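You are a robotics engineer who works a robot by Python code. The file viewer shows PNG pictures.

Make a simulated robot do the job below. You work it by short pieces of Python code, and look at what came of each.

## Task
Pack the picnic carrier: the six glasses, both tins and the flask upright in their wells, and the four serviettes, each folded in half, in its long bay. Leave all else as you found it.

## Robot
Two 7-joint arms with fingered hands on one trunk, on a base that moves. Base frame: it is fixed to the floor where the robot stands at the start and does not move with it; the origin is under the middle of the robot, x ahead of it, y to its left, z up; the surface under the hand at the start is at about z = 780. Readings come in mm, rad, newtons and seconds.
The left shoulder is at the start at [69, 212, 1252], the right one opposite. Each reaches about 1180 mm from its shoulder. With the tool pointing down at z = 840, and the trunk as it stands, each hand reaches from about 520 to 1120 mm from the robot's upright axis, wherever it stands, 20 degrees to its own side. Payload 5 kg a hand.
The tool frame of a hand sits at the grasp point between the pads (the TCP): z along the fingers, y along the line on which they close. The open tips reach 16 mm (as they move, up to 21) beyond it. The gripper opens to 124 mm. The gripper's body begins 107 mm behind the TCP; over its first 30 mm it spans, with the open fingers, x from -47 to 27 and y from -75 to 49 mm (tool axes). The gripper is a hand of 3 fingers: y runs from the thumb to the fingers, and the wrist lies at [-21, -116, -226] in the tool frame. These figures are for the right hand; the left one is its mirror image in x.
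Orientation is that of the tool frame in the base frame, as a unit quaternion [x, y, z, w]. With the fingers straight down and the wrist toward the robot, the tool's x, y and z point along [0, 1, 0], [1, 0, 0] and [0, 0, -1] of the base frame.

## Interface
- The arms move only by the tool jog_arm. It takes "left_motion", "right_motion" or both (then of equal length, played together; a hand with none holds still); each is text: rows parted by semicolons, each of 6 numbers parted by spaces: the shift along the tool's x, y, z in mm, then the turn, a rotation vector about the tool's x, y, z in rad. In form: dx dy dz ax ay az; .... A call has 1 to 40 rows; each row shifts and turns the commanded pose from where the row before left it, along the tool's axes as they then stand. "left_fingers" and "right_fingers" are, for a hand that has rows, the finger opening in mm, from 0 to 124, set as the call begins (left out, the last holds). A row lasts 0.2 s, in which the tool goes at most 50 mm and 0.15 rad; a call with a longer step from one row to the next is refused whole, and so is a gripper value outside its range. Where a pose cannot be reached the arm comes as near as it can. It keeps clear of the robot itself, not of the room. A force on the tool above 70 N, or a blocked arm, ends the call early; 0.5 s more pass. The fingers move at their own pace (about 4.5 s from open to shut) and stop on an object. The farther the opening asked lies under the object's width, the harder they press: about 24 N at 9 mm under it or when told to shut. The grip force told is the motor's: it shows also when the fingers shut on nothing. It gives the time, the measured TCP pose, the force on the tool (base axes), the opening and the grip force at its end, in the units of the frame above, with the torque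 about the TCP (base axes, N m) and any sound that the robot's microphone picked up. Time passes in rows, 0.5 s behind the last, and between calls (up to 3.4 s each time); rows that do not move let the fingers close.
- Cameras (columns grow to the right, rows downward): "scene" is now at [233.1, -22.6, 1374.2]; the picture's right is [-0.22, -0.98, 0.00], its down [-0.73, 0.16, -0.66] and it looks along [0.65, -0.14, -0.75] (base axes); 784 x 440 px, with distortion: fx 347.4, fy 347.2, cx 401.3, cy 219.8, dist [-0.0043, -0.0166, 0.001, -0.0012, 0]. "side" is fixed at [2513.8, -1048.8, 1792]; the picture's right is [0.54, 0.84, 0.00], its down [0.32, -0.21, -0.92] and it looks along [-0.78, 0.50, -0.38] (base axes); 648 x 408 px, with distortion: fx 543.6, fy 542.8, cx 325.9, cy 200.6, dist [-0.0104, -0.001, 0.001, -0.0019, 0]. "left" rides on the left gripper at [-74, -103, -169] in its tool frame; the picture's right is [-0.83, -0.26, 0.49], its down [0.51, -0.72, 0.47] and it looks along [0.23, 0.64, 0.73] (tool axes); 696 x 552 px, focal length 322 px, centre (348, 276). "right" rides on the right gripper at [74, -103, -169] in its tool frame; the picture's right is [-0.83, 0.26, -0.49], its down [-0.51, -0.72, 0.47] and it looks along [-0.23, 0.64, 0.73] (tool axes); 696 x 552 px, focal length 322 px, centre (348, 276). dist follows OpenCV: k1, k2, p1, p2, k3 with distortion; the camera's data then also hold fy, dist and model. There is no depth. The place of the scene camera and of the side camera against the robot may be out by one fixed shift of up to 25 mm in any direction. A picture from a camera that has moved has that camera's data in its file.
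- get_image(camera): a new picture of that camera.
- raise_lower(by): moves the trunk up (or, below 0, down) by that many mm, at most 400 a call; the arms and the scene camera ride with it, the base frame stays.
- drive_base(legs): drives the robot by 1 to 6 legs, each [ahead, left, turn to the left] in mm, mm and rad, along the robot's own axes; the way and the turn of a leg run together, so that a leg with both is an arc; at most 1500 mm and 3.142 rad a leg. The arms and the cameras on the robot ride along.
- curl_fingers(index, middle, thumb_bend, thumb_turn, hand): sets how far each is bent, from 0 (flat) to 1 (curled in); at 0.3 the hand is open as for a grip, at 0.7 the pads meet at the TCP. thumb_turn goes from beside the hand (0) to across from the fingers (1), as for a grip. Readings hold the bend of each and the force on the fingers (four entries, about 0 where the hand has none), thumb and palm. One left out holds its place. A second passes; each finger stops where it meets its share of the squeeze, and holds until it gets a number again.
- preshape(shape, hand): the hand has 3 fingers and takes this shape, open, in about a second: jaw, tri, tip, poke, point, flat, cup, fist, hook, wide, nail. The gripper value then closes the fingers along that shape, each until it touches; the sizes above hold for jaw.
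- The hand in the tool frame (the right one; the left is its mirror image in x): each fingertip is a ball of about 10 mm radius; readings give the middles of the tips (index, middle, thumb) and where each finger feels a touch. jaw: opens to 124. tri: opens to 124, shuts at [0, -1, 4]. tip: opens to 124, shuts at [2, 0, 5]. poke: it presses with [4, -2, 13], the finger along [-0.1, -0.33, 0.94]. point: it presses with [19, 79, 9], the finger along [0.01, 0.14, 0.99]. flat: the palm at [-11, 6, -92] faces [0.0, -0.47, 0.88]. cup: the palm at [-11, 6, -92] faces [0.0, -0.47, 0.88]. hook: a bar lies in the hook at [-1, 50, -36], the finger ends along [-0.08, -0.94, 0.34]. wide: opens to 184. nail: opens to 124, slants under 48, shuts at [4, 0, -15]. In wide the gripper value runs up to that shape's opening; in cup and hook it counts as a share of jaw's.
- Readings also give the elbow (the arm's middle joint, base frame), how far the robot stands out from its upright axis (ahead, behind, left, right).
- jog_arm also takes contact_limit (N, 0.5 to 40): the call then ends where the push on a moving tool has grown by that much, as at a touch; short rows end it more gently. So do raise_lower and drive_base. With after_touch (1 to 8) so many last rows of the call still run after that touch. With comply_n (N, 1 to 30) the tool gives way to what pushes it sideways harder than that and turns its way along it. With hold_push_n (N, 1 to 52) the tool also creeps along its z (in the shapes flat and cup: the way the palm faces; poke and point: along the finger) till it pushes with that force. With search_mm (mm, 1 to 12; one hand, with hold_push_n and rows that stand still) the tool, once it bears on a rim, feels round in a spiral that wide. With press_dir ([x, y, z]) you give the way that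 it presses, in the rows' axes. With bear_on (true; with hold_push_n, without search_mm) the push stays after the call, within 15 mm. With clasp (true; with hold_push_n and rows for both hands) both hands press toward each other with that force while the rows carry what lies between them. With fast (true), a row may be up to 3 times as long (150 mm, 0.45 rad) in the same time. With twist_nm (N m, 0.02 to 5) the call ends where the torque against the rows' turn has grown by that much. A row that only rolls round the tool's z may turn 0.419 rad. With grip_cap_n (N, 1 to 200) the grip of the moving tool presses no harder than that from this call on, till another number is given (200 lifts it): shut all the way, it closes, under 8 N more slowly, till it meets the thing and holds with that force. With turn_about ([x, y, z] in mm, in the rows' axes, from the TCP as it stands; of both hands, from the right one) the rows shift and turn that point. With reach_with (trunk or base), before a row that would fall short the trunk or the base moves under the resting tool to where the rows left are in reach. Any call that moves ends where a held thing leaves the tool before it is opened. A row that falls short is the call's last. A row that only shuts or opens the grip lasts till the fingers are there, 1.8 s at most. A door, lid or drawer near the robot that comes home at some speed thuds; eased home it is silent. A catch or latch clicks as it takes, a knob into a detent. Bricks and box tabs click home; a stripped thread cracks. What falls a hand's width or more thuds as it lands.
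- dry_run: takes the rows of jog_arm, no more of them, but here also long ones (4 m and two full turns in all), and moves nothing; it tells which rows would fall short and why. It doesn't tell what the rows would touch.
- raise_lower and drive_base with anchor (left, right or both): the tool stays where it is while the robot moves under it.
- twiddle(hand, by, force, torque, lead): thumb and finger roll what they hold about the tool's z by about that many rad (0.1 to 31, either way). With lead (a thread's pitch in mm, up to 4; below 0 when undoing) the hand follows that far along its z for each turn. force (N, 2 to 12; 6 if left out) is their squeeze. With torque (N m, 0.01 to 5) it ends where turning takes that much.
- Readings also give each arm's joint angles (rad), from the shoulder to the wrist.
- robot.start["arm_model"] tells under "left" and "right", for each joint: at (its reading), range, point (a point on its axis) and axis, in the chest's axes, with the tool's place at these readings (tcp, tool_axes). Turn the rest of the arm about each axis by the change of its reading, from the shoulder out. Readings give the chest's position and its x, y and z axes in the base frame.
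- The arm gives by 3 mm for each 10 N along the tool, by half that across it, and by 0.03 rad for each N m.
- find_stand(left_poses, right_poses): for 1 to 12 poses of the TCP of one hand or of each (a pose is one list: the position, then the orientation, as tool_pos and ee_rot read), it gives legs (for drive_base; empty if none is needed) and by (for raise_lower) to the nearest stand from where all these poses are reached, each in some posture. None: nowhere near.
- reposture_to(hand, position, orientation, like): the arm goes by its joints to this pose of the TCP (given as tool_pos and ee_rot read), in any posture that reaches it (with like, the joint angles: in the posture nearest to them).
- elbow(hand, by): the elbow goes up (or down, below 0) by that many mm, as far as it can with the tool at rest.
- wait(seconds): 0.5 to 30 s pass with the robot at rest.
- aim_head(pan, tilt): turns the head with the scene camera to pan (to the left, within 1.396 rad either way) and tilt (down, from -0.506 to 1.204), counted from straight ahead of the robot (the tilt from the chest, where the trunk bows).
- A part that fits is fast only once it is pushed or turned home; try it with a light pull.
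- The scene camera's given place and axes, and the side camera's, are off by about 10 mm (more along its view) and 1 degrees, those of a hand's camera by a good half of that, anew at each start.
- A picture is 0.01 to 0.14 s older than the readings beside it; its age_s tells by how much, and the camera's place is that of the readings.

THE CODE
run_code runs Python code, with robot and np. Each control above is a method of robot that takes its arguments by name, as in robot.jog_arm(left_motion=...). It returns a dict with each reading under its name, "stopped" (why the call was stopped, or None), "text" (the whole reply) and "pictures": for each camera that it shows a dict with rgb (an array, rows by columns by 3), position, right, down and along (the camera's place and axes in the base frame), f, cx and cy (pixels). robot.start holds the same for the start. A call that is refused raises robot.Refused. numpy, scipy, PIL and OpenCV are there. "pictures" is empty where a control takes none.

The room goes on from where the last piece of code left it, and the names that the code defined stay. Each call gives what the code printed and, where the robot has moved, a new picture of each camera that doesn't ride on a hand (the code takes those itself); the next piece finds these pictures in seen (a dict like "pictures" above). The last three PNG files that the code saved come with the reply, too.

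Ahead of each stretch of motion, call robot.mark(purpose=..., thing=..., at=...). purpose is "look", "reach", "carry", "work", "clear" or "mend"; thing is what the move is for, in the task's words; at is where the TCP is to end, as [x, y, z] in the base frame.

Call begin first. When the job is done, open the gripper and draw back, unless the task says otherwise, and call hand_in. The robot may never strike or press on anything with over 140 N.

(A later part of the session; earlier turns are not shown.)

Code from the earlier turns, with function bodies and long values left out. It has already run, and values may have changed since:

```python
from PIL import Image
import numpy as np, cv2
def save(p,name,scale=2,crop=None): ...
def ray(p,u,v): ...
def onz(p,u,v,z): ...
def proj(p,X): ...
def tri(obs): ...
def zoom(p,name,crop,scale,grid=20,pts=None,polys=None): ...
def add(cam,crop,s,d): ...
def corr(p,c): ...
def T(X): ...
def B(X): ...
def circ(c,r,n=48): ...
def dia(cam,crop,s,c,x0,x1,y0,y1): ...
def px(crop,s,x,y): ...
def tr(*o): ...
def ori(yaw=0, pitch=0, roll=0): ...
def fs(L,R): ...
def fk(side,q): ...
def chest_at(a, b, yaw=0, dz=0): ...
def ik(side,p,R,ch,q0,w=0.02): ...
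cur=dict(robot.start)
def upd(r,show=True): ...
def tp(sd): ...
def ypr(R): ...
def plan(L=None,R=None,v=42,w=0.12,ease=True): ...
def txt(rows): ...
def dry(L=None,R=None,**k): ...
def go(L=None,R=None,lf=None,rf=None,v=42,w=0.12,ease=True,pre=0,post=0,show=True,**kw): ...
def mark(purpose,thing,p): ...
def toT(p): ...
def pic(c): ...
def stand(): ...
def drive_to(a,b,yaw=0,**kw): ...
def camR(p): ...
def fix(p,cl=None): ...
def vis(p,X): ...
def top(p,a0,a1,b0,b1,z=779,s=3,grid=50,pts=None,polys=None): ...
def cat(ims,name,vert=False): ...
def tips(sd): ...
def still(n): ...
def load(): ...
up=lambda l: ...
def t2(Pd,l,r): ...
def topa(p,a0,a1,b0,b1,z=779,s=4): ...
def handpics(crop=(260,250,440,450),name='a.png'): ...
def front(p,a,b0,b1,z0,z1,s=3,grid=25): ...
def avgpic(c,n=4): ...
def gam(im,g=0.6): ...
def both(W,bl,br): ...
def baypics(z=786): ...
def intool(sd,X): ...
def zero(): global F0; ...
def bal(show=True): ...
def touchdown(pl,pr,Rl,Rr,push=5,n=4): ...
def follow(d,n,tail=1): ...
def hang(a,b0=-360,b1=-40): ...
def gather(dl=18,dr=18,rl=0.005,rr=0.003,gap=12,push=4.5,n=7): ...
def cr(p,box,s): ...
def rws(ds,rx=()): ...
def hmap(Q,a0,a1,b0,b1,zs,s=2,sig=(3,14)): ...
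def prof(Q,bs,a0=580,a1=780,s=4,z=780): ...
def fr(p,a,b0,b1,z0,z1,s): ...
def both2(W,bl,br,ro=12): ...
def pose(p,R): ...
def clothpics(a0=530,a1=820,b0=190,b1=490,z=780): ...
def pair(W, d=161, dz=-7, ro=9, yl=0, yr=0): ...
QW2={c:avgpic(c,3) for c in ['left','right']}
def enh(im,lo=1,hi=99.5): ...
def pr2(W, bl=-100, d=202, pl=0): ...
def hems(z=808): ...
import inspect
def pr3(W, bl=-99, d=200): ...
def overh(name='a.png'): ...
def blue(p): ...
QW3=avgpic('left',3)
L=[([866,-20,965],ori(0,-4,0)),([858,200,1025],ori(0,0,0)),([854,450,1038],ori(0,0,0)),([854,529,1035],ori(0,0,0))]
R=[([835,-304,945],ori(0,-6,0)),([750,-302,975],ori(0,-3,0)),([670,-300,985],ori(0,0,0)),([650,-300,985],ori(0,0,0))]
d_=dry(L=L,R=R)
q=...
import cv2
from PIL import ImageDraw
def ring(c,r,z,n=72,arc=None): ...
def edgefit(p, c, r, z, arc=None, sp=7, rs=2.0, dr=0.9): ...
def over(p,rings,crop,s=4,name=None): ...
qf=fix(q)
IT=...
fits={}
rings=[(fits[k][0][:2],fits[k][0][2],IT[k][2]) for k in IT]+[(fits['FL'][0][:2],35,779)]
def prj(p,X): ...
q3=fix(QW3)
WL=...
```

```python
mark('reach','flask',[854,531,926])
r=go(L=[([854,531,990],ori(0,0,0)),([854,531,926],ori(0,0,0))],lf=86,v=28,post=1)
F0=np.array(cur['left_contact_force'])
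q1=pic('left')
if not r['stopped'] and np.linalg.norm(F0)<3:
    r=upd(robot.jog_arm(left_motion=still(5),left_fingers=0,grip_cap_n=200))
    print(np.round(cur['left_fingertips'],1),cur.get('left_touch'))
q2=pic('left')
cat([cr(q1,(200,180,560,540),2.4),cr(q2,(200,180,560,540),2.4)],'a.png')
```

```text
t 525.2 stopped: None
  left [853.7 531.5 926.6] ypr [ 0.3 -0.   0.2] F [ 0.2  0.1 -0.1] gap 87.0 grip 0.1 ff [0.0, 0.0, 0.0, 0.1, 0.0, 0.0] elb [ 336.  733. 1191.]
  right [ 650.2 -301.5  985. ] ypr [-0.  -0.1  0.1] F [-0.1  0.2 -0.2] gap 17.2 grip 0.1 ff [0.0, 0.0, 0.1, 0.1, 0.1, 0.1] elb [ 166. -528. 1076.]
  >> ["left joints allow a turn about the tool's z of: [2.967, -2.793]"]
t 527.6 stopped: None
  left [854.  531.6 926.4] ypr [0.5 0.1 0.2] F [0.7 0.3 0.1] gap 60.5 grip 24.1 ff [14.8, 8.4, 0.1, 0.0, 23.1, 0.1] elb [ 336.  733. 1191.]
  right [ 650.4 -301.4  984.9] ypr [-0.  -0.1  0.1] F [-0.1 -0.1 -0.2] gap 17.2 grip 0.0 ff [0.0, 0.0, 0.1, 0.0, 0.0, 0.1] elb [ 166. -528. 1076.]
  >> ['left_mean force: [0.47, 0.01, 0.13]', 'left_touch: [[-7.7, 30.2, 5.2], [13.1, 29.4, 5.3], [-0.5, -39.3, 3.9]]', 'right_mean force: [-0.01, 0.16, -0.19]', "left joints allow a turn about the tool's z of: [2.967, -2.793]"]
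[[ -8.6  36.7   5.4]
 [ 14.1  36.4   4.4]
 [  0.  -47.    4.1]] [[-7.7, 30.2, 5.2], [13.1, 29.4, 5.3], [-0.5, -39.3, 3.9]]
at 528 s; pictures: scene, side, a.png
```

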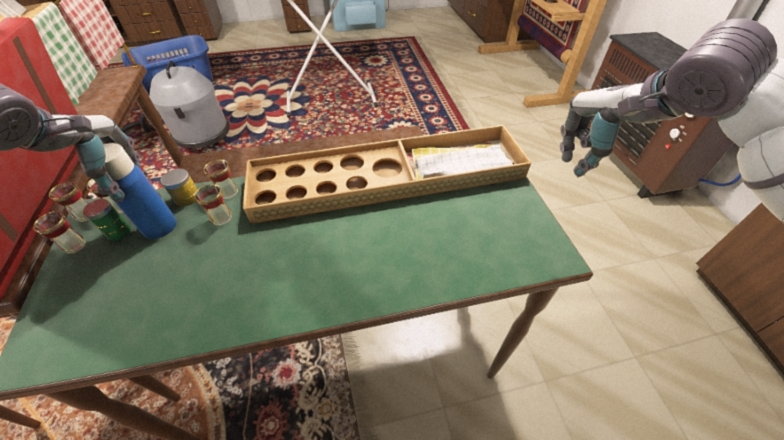

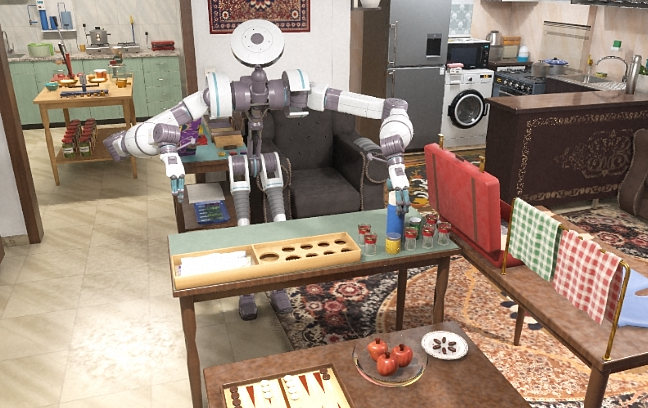

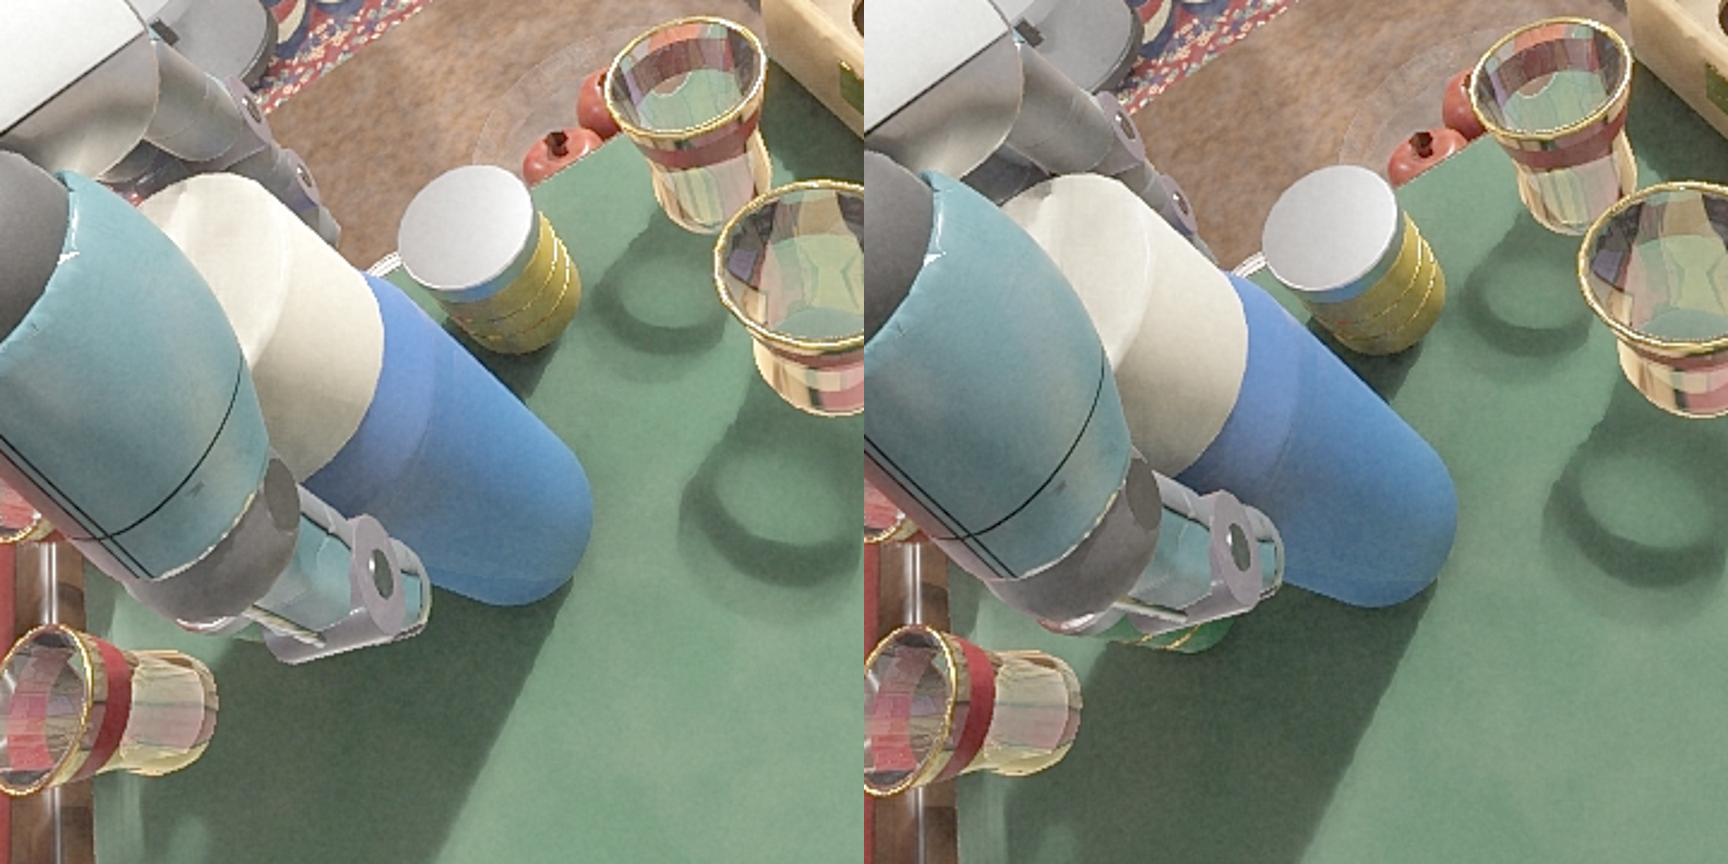

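```python
pg,Rg=tp('left'); qg=fix(avgpic('left',2))
print('bottom before', edgefit(qg,(854,533.5),35,779.5,arc=(175,300),sp=5,rs=1))
mark('carry','flask',[911,-1.5,932])
r=go(L=[([854,531.5,950],ori(0,0,0))],v=12,post=0,show=True)
print(cur['left_finger_gap'],cur['left_fingertips'])
if not r['stopped']:
    L=[([854,528,1020],ori(0,0,0)),([860,460,1042],ori(0,0,0)),([880,300,1040],ori(0,0,0)),([905,60,1010],ori(0,0,0)),([911,2,992],ori(0,0,0)),([911,-1.5,974],ori(0,0,0))]
    r=go(L=L,v=[30,32,40,40,25,12],post=2)
    q=fix(avgpic('left',3)); Image.fromarray(q['rgb']).resize((1392,1104),Image.BICUBIC).save('a.png')
```

```text
bottom before (array([854.75, 535.25,  36.75]), 7.1)
t 528.7 stopped: None
  left [853.8 531.4 950.8] ypr [-0.2 -0.2 -0.3] F [-0.1 -0.4 -4.2] gap 53.0 grip 23.8 ff [10.6, 6.8, 0.0, 0.0, 16.5, 0.0] elb [ 335.  735. 1197.]
  right [ 650.5 -301.3  985. ] ypr [-0.  -0.1  0.1] F [-0.   0.1  0. ] gap 17.2 grip 0.1 ff [0.0, 0.0, 0.0, 0.0, 0.0, 0.0] elb [ 166. -528. 1076.]
  >> ['left_touch: [[-7.9, 27.1, 6.5], [12.1, 27.5, 5.0], [0.4, -33.9, 5.3]]', "left joints allow a turn about the tool's z of: [2.443, -2.793]"]
53.0 [[-10.3, 33.1, 4.7], [16.5, 34.7, 4.8], [0.7, -42.3, 4.0]]
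t 533.2 stopped: None
  left [911.5  -1.2 971.1] ypr [-0.   0.1  0.1] F [ 0.1  0.  -6.9] gap 49.5 grip 23.9 ff [13.6, 10.9, 0.0, 0.1, 22.0, 0.1] elb [ 553.  390. 1192.]
  right [ 650.8 -301.6  984.6] ypr [-0.  -0.1  0.1] F [ 0.1  0.  -0.3] gap 17.2 grip 0.0 ff [0.0, 0.0, 0.1, 0.0, 0.0, 0.0] elb [ 167. -529. 1075.]
  >> ['left_mean force: [0.08, 0.19, -7.2]', 'left_touch: [[-7.5, 24.9, 6.8], [12.6, 27.5, 5.2], [-0.5, -35.3, 5.3]]', 'right_mean force: [0.02, 0.01, -0.24]', "left joints allow a turn about the tool's z of: [1.92, -1.396]"]
at 533 s; pictures: scene, side, a.png
```

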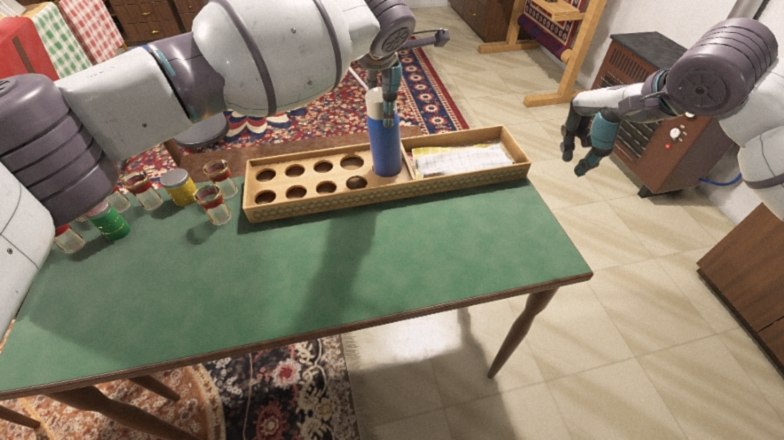

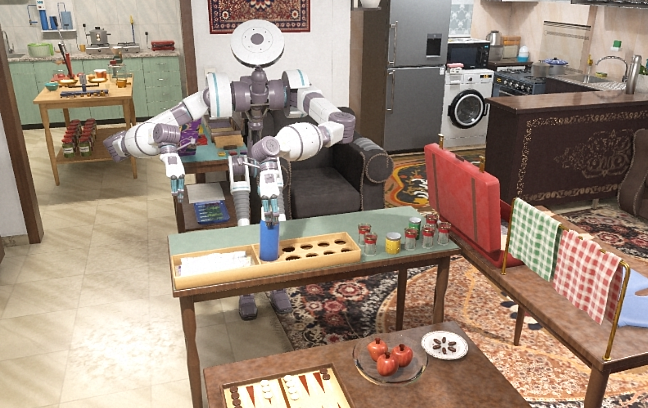

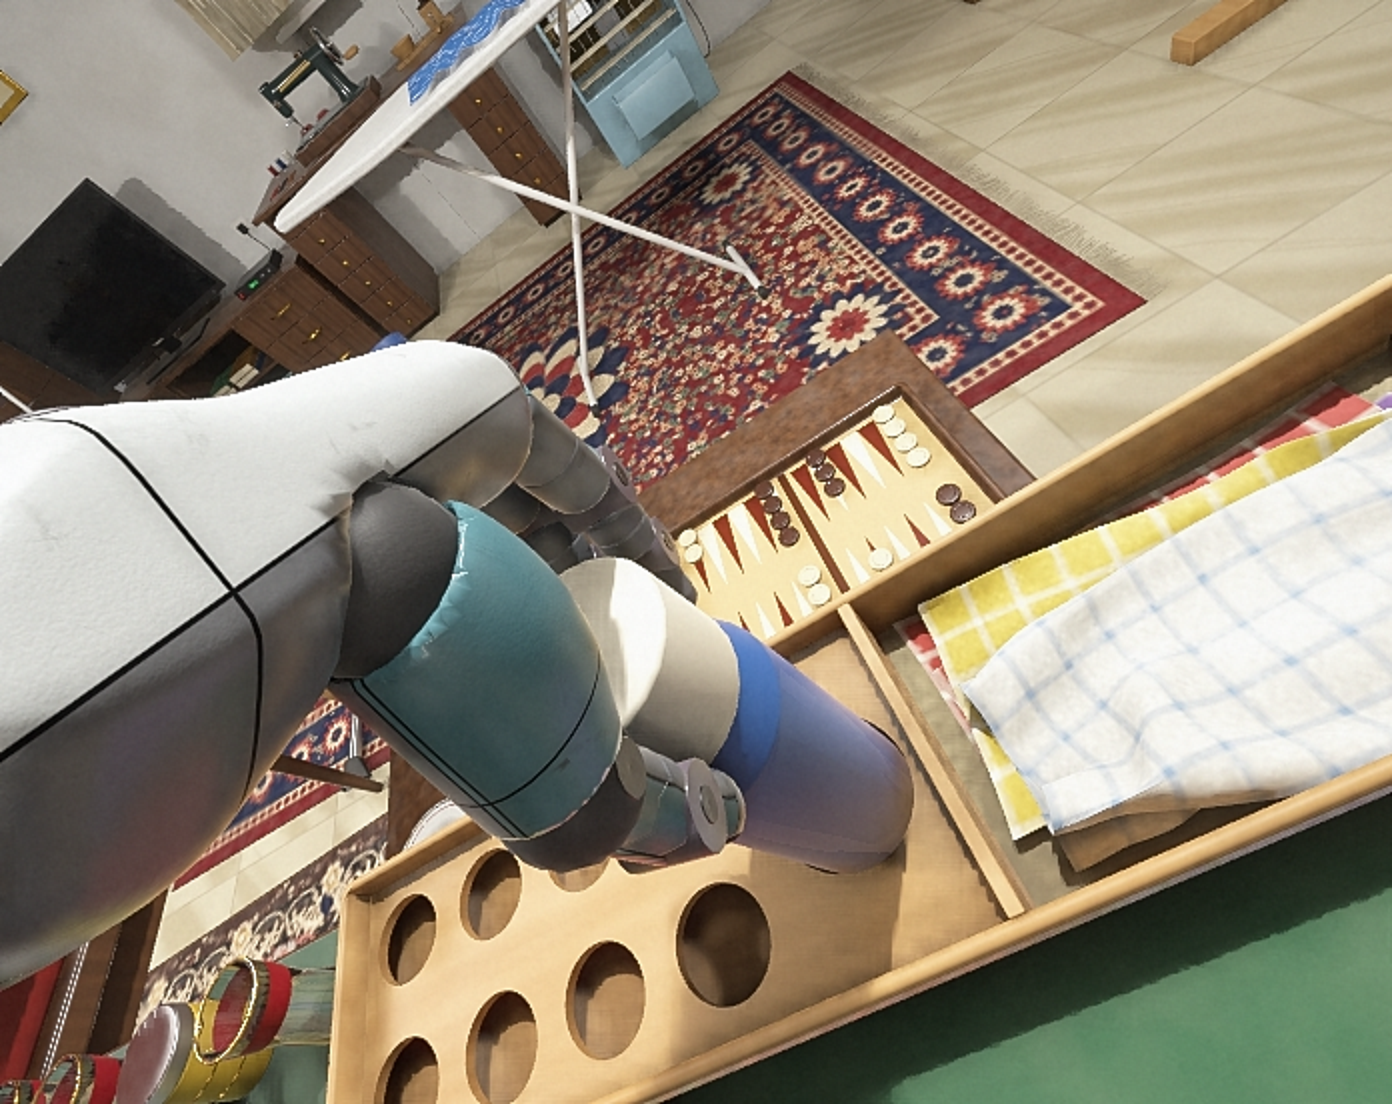

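```python
for k in ['N4','N3','N2','F2']: print(k,edgefit(q,WL[k][0],WL[k][1],810,sp=5,rs=1))
# cap bottom edge & top in both pictures
def capfit(p,c,zs,r_,arc):
    return [(z,)+edgefit(p,c,r_,z,arc=arc,sp=6,rs=1) for z in zs]
for x in capfit(qg,(854,533.5),[984,988,992],31,(200,350)): print('before',x)
im1=over(qg,[((854,533.5),31.5,988),((854,533.5),32,948),((854,533.5),35.5,925),((854,533.5),35.5,780)],(250,230,490,470),3.6)
dz=-14
cc=(911.5,1.0); z0=971.1-926.4+dz
im2=over(q,[(cc,31.5,988+z0),(cc,32,948+z0),(cc,35.5,925+z0),((911.5,0.5),38,810)],(250,230,490,470),3.6)
cat([im1,im2],'a.png')
cr(q,(380,330,480,450),9).save('b.png')
sc=avgpic('scene',3); s6=avgpic('side',3)
cat([cr(sc,(350,80,420,190),8),cr(s6,(240,190,300,275),10)],'c.png')
```

```text
N4 (array([870.25,  83.25,  26.5 ]), 15.3)
N3 (array([869.5 , 156.5 ,  25.45]), 14.6)
N2 (array([868.75, 227.25,  25.45]), 13.8)
F2 (array([948.75, 228.5 ,  25.45]), 13.7)
before (984, array([857.75, 535.  ,  32.25]), 11.2)
before (988, array([853.75, 533.  ,  31.75]), 11.3)
before (992, array([850.5 , 529.25,  29.5 ]), 11.3)
at 533 s; pictures: a.png, b.png, c.png
```

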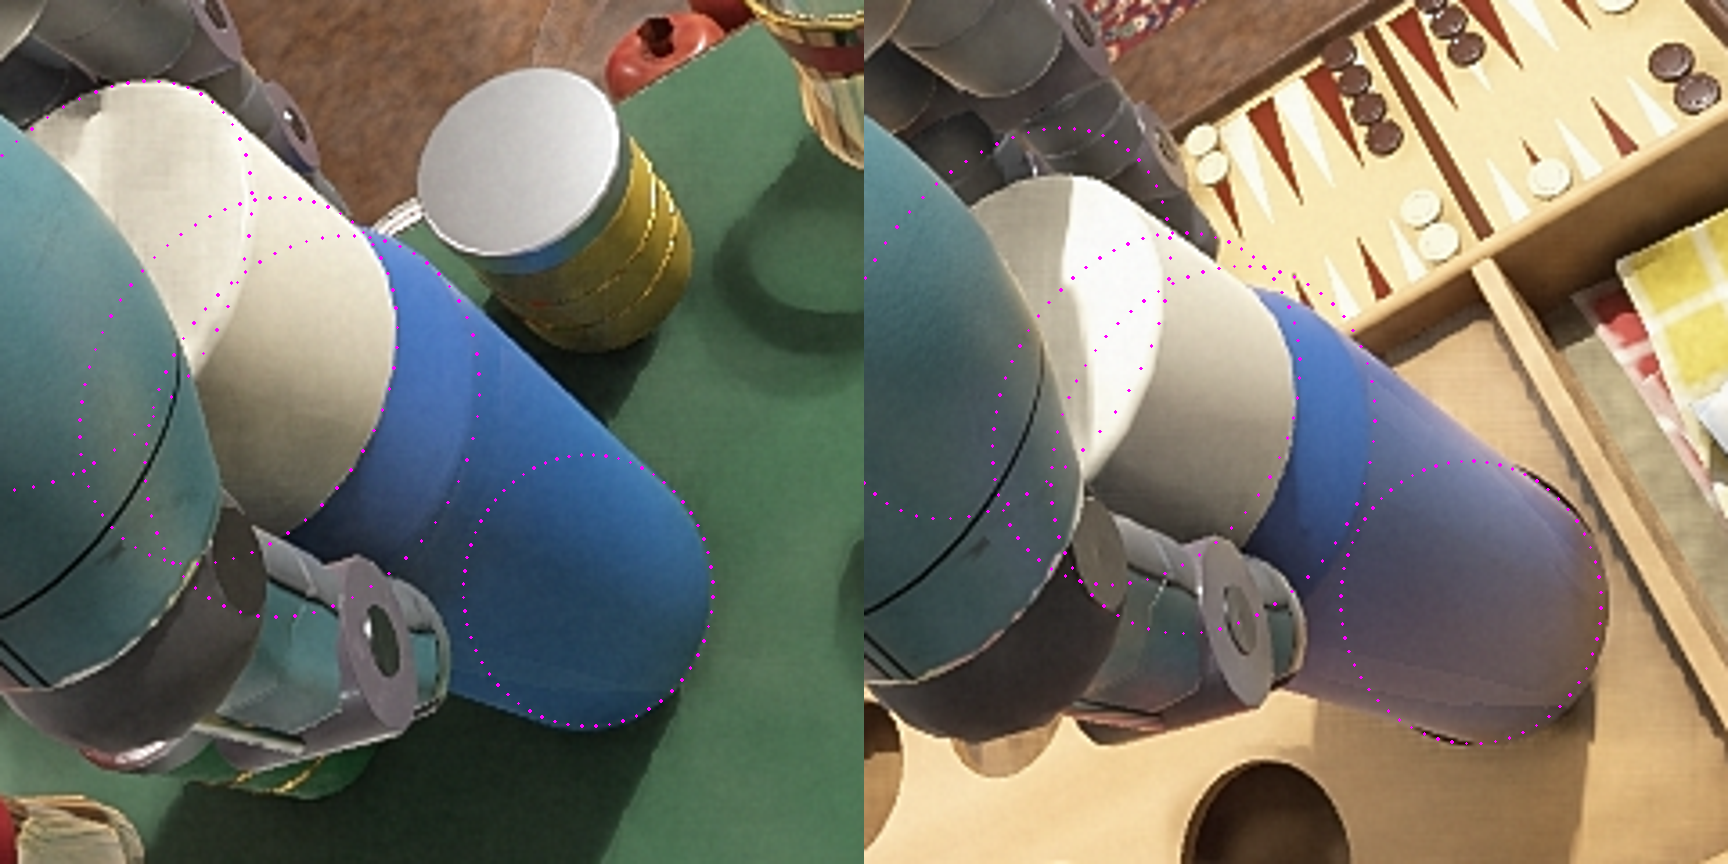

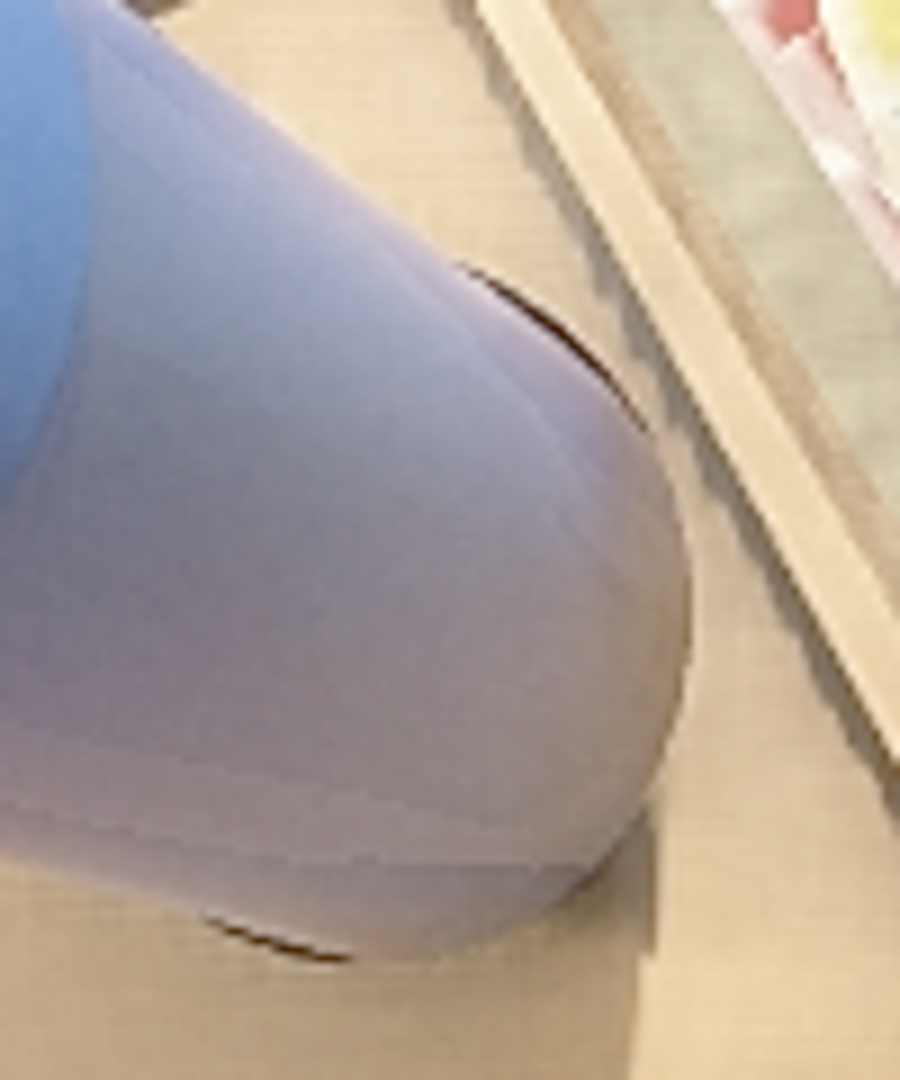

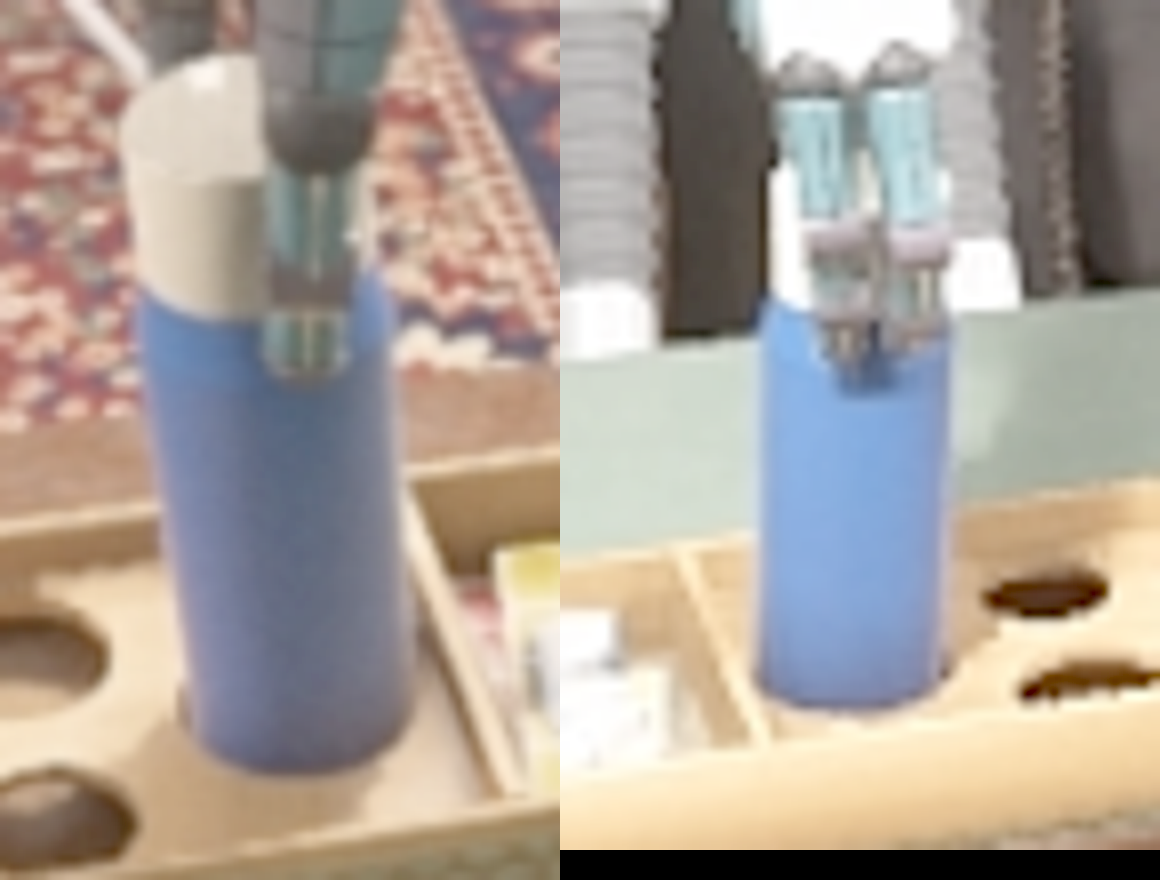

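```python
from scipy.optimize import minimize
scf=fix(sc); s6f=fix(s6)
def cyl_ring(c0,ax,h,r_,n=60):
    ax=ax/np.linalg.norm(ax); u=np.cross([0,1,0],ax); u/=np.linalg.norm(u); v=np.cross(ax,u)
    t=np.linspace(0,2*np.pi,n,endpoint=False)
    N=np.cos(t)[:,None]*u+np.sin(t)[:,None]*v
    return c0+ax*h+r_*N,N
def overX(p,Xs,crop,s):
    im=Image.fromarray(p['rgb']).crop(crop).resize((int((crop[2]-crop[0])*s),int((crop[3]-crop[1])*s)),Image.BICUBIC)
    d=ImageDraw.Draw(im)
    for X in Xs:
        for u,v in prj(p,X):
            x=(u+0.5-crop[0])*s;y=(v+0.5-crop[1])*s; d.ellipse([x-1.3,y-1.3,x+1.3,y+1.3],fill=(255,0,255))
    return im
def flask_rings(x):
    c0=np.array(x[:3]); ax=np.array([x[3],x[4],1.])
    return [cyl_ring(c0,ax,h,r_)[0] for h,r_ in [(2,35.5),(146,35),(169,32),(208.5,31.3)]]
x=[911.5,0.5,810,0,0]
ex=[ring((870.25,83.25),26.5,810),ring((950.5,84),31.6,810)]
cat([overX(scf,flask_rings(x)+ex,(335,80,420,195),8),overX(s6f,flask_rings(x)+ex,(245,190,310,275),10.8)],'a.png')
```

```text
at 533 s; pictures: a.png
```

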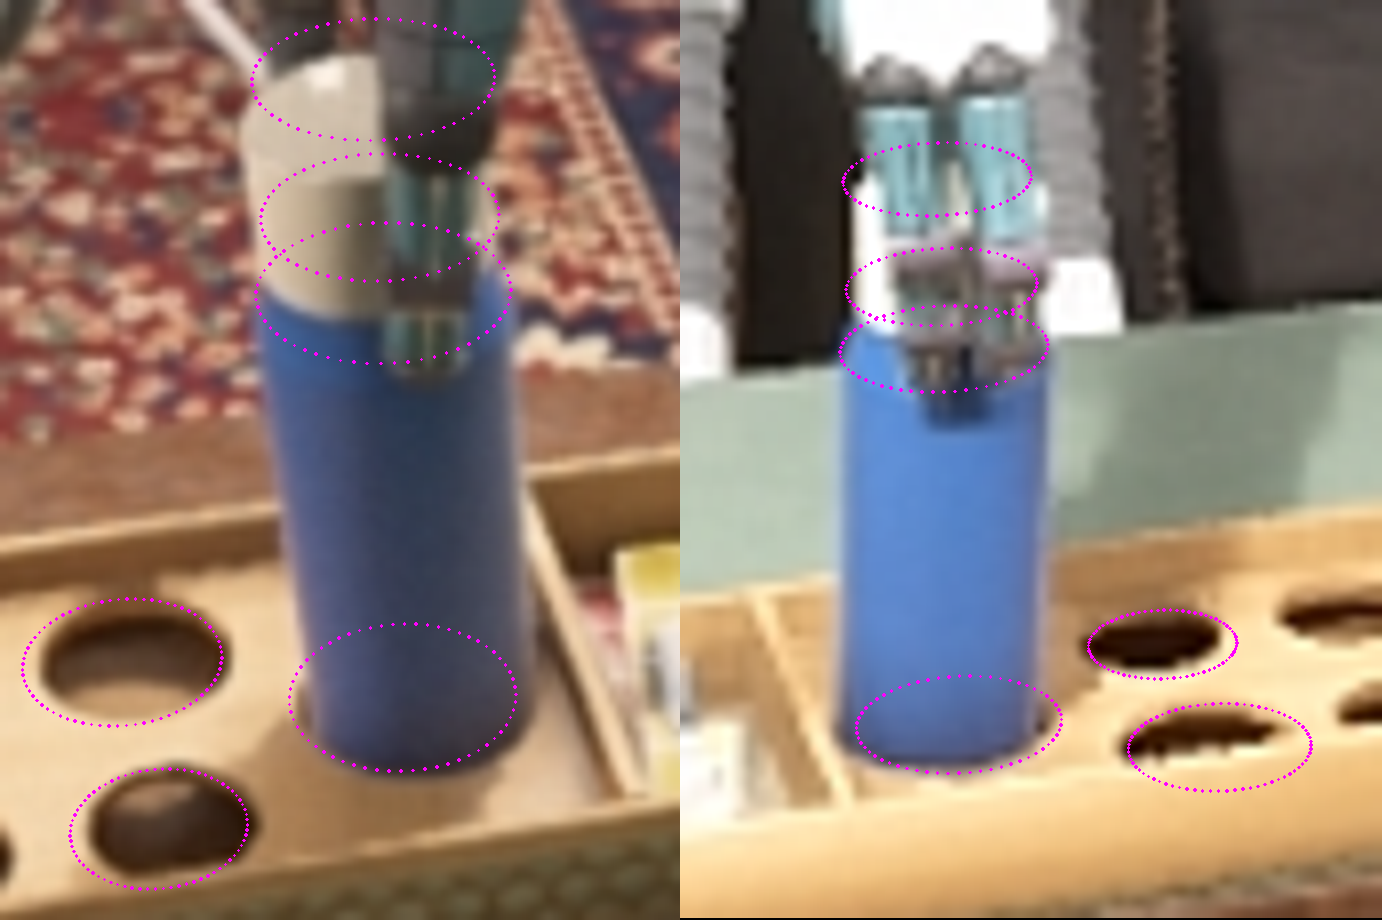

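```python
p,R_=tp('left')
mark('carry','flask',[911.5,-8,955])
r=go(L=[([911.5,-7.5,967],ori(0,0,2.6)),([911.5,-8,950],ori(0,0,2.8))],v=4,contact_limit=4.5,ease=False)
print(r['stopped']); 
r=upd(robot.wait(seconds=0.5))
sc=avgpic('scene',3); s6=avgpic('side',3)
x=[911.5,-1,785,0,0]
cat([overX(fix(sc),flask_rings(x)+ex,(335,80,420,195),8),overX(fix(s6),flask_rings(x)+ex,(245,190,310,275),10.8)],'a.png')
q=fix(avgpic('left',2)); overX(q,flask_rings(x)[1:]+[ring((911,0),38,810)],(250,230,490,470),3.6).save('b.png')
```

```text
t 535.2 stopped: stopped in row 7 (left hand): the force on the tool changed by as much as was asked; the commanded pose now lies on the row's line, as far along as the tool got
  left [910.9  -8.  956.9] ypr [-0.1 -0.   2.6] F [ 0.1  0.1 -6.4] gap 49.5 grip 23.8 ff [13.9, 10.8, 0.0, 0.0, 22.2, 0.1] elb [ 554.  375. 1188.]
  right [ 650.8 -301.5  984.6] ypr [-0.  -0.1  0.1] F [ 0.1 -0.1 -0.3] gap 17.2 grip 0.0 ff [0.1, 0.0, 0.0, 0.1, 0.0, 0.1] elb [ 167. -529. 1075.]
  >> ['left_touch: [[-6.9, 25.0, 7.0], [12.6, 27.2, 5.2], [0.6, -34.7, 5.2]]', "left joints allow a turn about the tool's z of: [1.745, -1.396]", "stopped in row 7 (left hand): the force on the tool changed by as much as was asked; the commanded pose now lies on the row's line, as far along as the tool got"]
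stopped in row 7 (left hand): the force on the tool changed by as much as was asked; the commanded pose now lies on the row's line, as far along as the tool got
t 535.7 stopped: None
  left [911.   -8.1 956.9] ypr [-0.1 -0.   2.6] F [ 0.2  0.1 -6.5] gap 49.5 grip 23.7 ff [13.7, 10.8, 0.1, 0.1, 22.3, 0.0] elb [ 554.  375. 1188.]
  right [ 650.9 -301.5  984.7] ypr [-0.  -0.1  0.1] F [ 0.1 -0.2 -0.2] gap 17.2 grip 0.1 ff [0.1, 0.0, 0.0, 0.0, 0.1, 0.0] elb [ 167. -529. 1075.]
  >> ['left_mean force: [-0.09, 0.08, -6.39]', 'left_touch: [[-6.4, 25.0, 6.8], [13.4, 26.3, 5.4], [-0.7, -33.8, 5.2]]', 'right_mean force: [-0.03, -0.07, -0.26]']
at 536 s; pictures: scene, side, a.png, b.png
```

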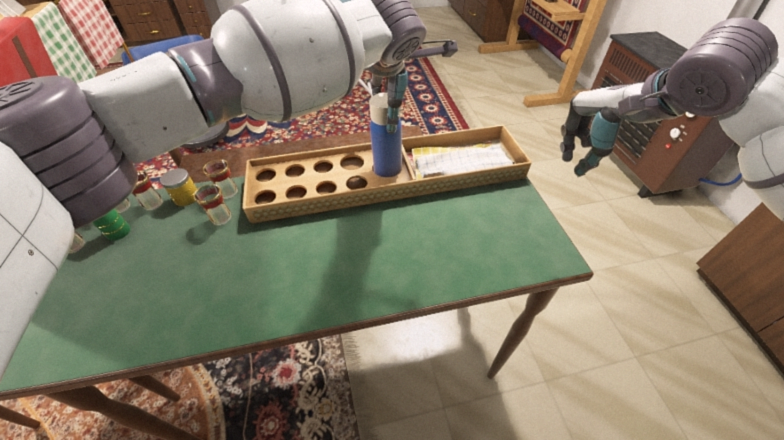

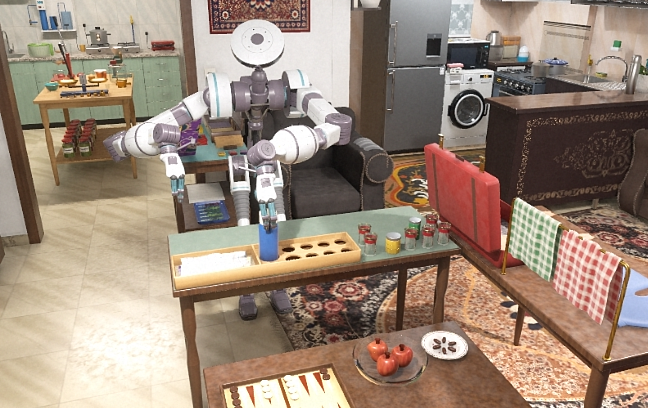

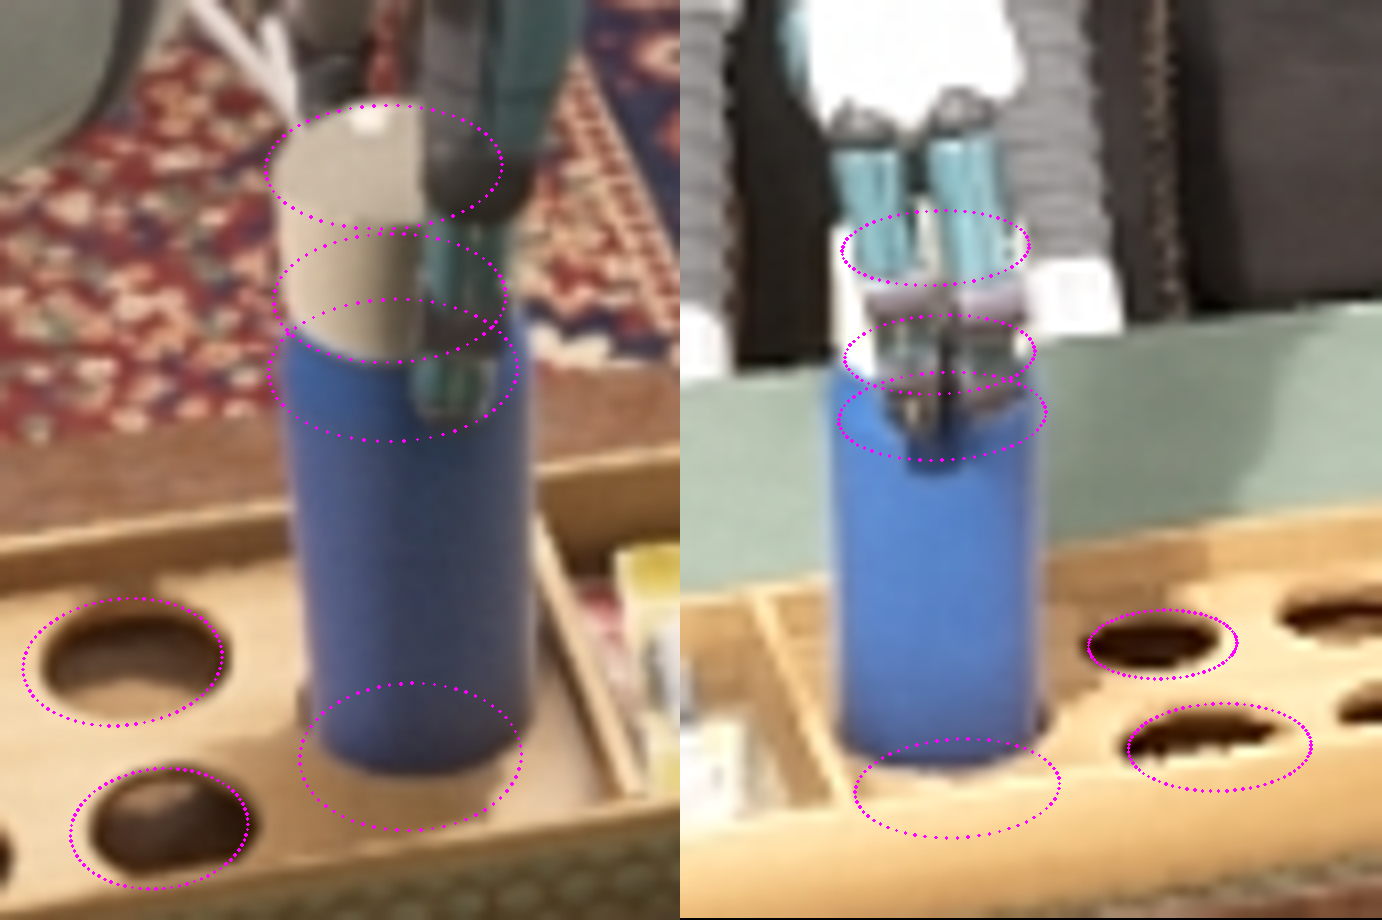

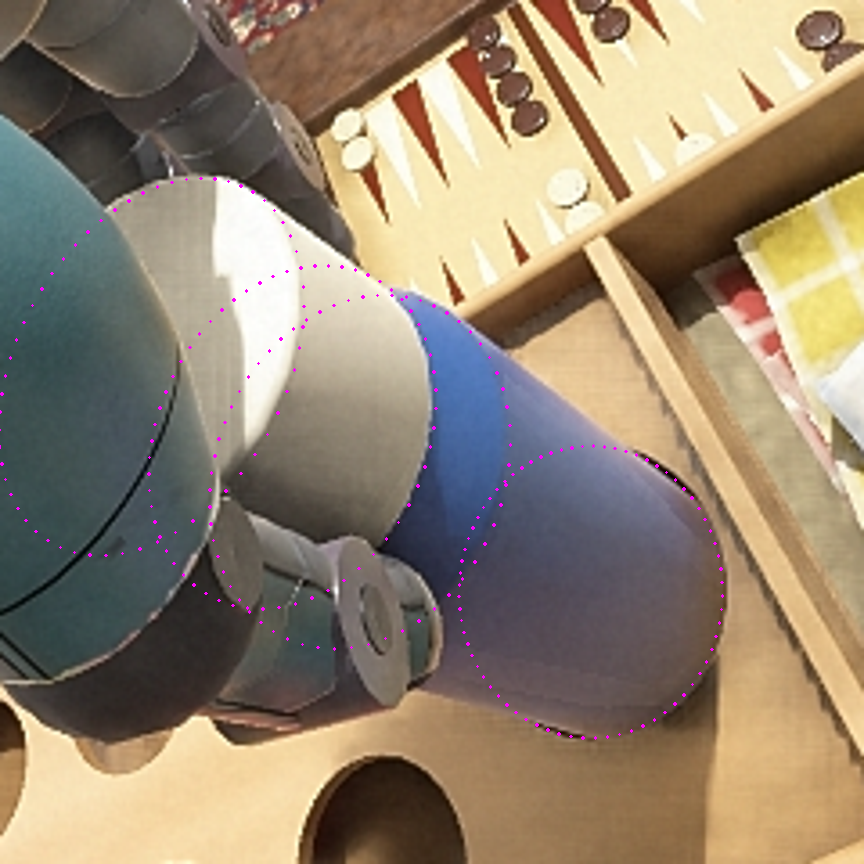

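```python
p,R_=tp('left')
mark('clear','flask',[909,0,1025])
r=upd(robot.jog_arm(left_motion='0 0 1 0 0 0; 0 0 0.5 0 0 0; '+still(4),left_fingers=86))
print(np.round(cur['left_fingertips'],1))
if not r['stopped'] and cur['left_finger_gap']>76:
    mark('reach','yellow tin',[935.5,486.5,885])
    L=[([909.5,-7,1000],ori(0,0,2)),([910,5,1028],ori(0,0,0)),([915,90,1030],ori(0,0,0)),([930,380,945],ori(0,0,0)),([935.5,470,905],ori(0,0,0)),([935.5,486.5,885],ori(0,0,0))]
    r=go(L=L,v=[25,30,44,44,36,20],lf=80,post=1)
    q=fix(avgpic('left',3))
    f=edgefit(q,(939,489),28.5,847,sp=6); print(f)
    over(q,[(f[0][:2],f[0][2],847),(f[0][:2],28,779)],(150,130,696,552),2.4,'a.png')
```

```text
t 537.3 stopped: None
  left [911.2  -8.5 955.6] ypr [-0.1  0.   2.7] F [-0.   0.1  0.1] gap 85.4 grip 0.1 ff [0.0, 0.0, 0.0, 0.0, 0.1, 0.1] elb [ 553.  374. 1187.]
  right [ 650.3 -301.3  985. ] ypr [-0.  -0.1  0.1] F [-0.1 -0.  -0.5] gap 17.2 grip 0.1 ff [0.0, 0.0, 0.0, 0.0, 0.0, 0.0] elb [ 167. -529. 1075.]
  >> ['left_mean force: [-0.34, -0.18, 0.25]', 'right_mean force: [0.02, -0.06, -0.35]', "left joints allow a turn about the tool's z of: [1.745, -1.396]"]
[[ -9.3  53.3   4.8]
 [ 16.5  52.    4. ]
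 [  0.4 -55.5   3.3]]
t 541.4 stopped: None
  left [934.2 486.7 887. ] ypr [ 0.1 -0.1  0.2] F [0.  0.3 0.1] gap 78.8 grip 0.0 ff [0.1, 0.0, 0.0, 0.1, 0.0, 0.1] elb [ 409.  669. 1161.]
  right [ 650.3 -301.5  985.3] ypr [-0.  -0.1  0.1] F [ 0.2  0.1 -0.4] gap 17.2 grip 0.1 ff [0.1, 0.0, 0.0, 0.1, 0.1, 0.0] elb [ 167. -529. 1075.]
  >> ["left joints allow a turn about the tool's z of: [1.396, -2.094]"]
(array([939.25, 489.5 ,  29.  ]), 11.6)
at 541 s; pictures: scene, side, a.png
```

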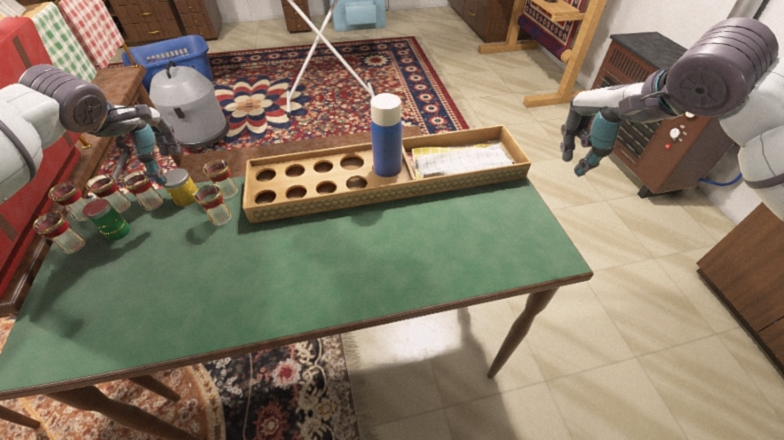

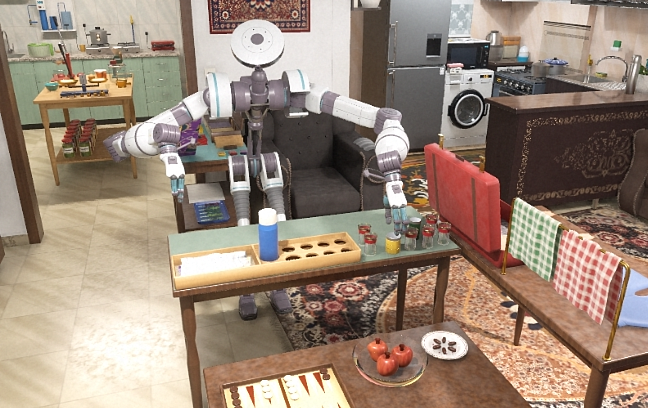

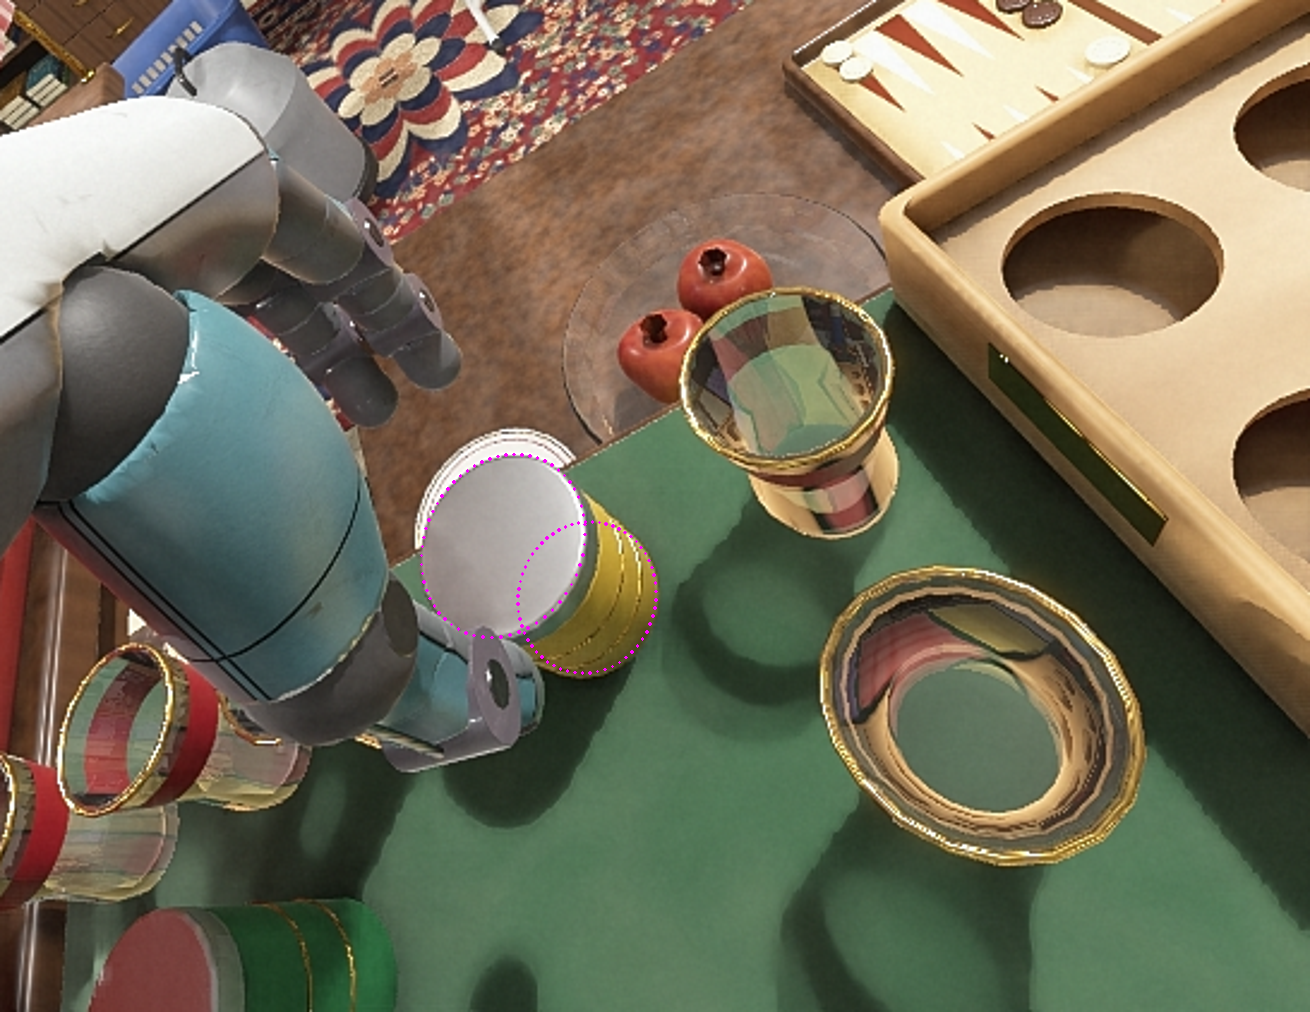

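```python
def grab(thing,p,R,cap,op,v=16):
    mark('reach',thing,p)
    r=go(L=[(p,R)],lf=op,v=v,post=1,show=False)
    F=np.array(cur['left_contact_force']); ff=cur['left_finger forces']
    print('at',np.round(tp('left')[0],1),'F',F,'ff',ff,r['stopped'])
    if r['stopped'] or np.linalg.norm(F)>2.5 or max(ff)>0.8: return False
    r=upd(robot.jog_arm(left_motion=still(4),left_fingers=0,grip_cap_n=cap))
    print(np.round(cur['left_fingertips'],1))
    return not r['stopped']
ok=grab('yellow tin',[935.3,486.5,839.5],ori(0,0,0),16,70)
q=fix(avgpic('left',3))
f=edgefit(q,(939,489),29,847,sp=4,rs=1,arc=(-170,100)); print(f, f[0][:2]-tp('left')[0][:2])
over(q,[(f[0][:2],f[0][2],847),(f[0][:2],28,779)],(220,220,480,460),4,'a.png')
```

```text
at [935.4 486.5 839.3] F [ 0.2 -0.2  0. ] ff [0.0, 0.0, 0.1, 0.0, 0.0, 0.0] None
t 544.6 stopped: None
  left [935.5 486.6 838.8] ypr [0.1 0.2 0.1] F [ 0.2  0.1 -0.2] gap 49.5 grip 16.0 ff [9.3, 4.9, 0.0, 0.0, 14.5, 0.1] elb [ 411.  663. 1143.]
  right [ 650.5 -301.4  985.3] ypr [-0.  -0.1  0.1] F [-0.2  0.1 -0.3] gap 17.2 grip 0.2 ff [0.0, 0.1, 0.0, 0.1, 0.1, 0.0] elb [ 167. -529. 1074.]
  >> ['left_mean force: [0.1, -0.08, 0.11]', 'left_touch: [[-5.4, 27.8, 3.3], [14.0, 26.7, 2.6], [-0.8, -29.0, 1.8]]', 'right_mean force: [-0.12, 0.08, -0.31]', "left joints allow a turn about the tool's z of: [1.396, -2.094]"]
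[[ -9.5  34.    4.7]
 [ 15.3  33.8   4.2]
 [  0.2 -36.    3.1]]
(array([939.25, 490.  ,  29.25]), 9.8) [3.765 3.356]
at 545 s; pictures: scene, side, a.png
```

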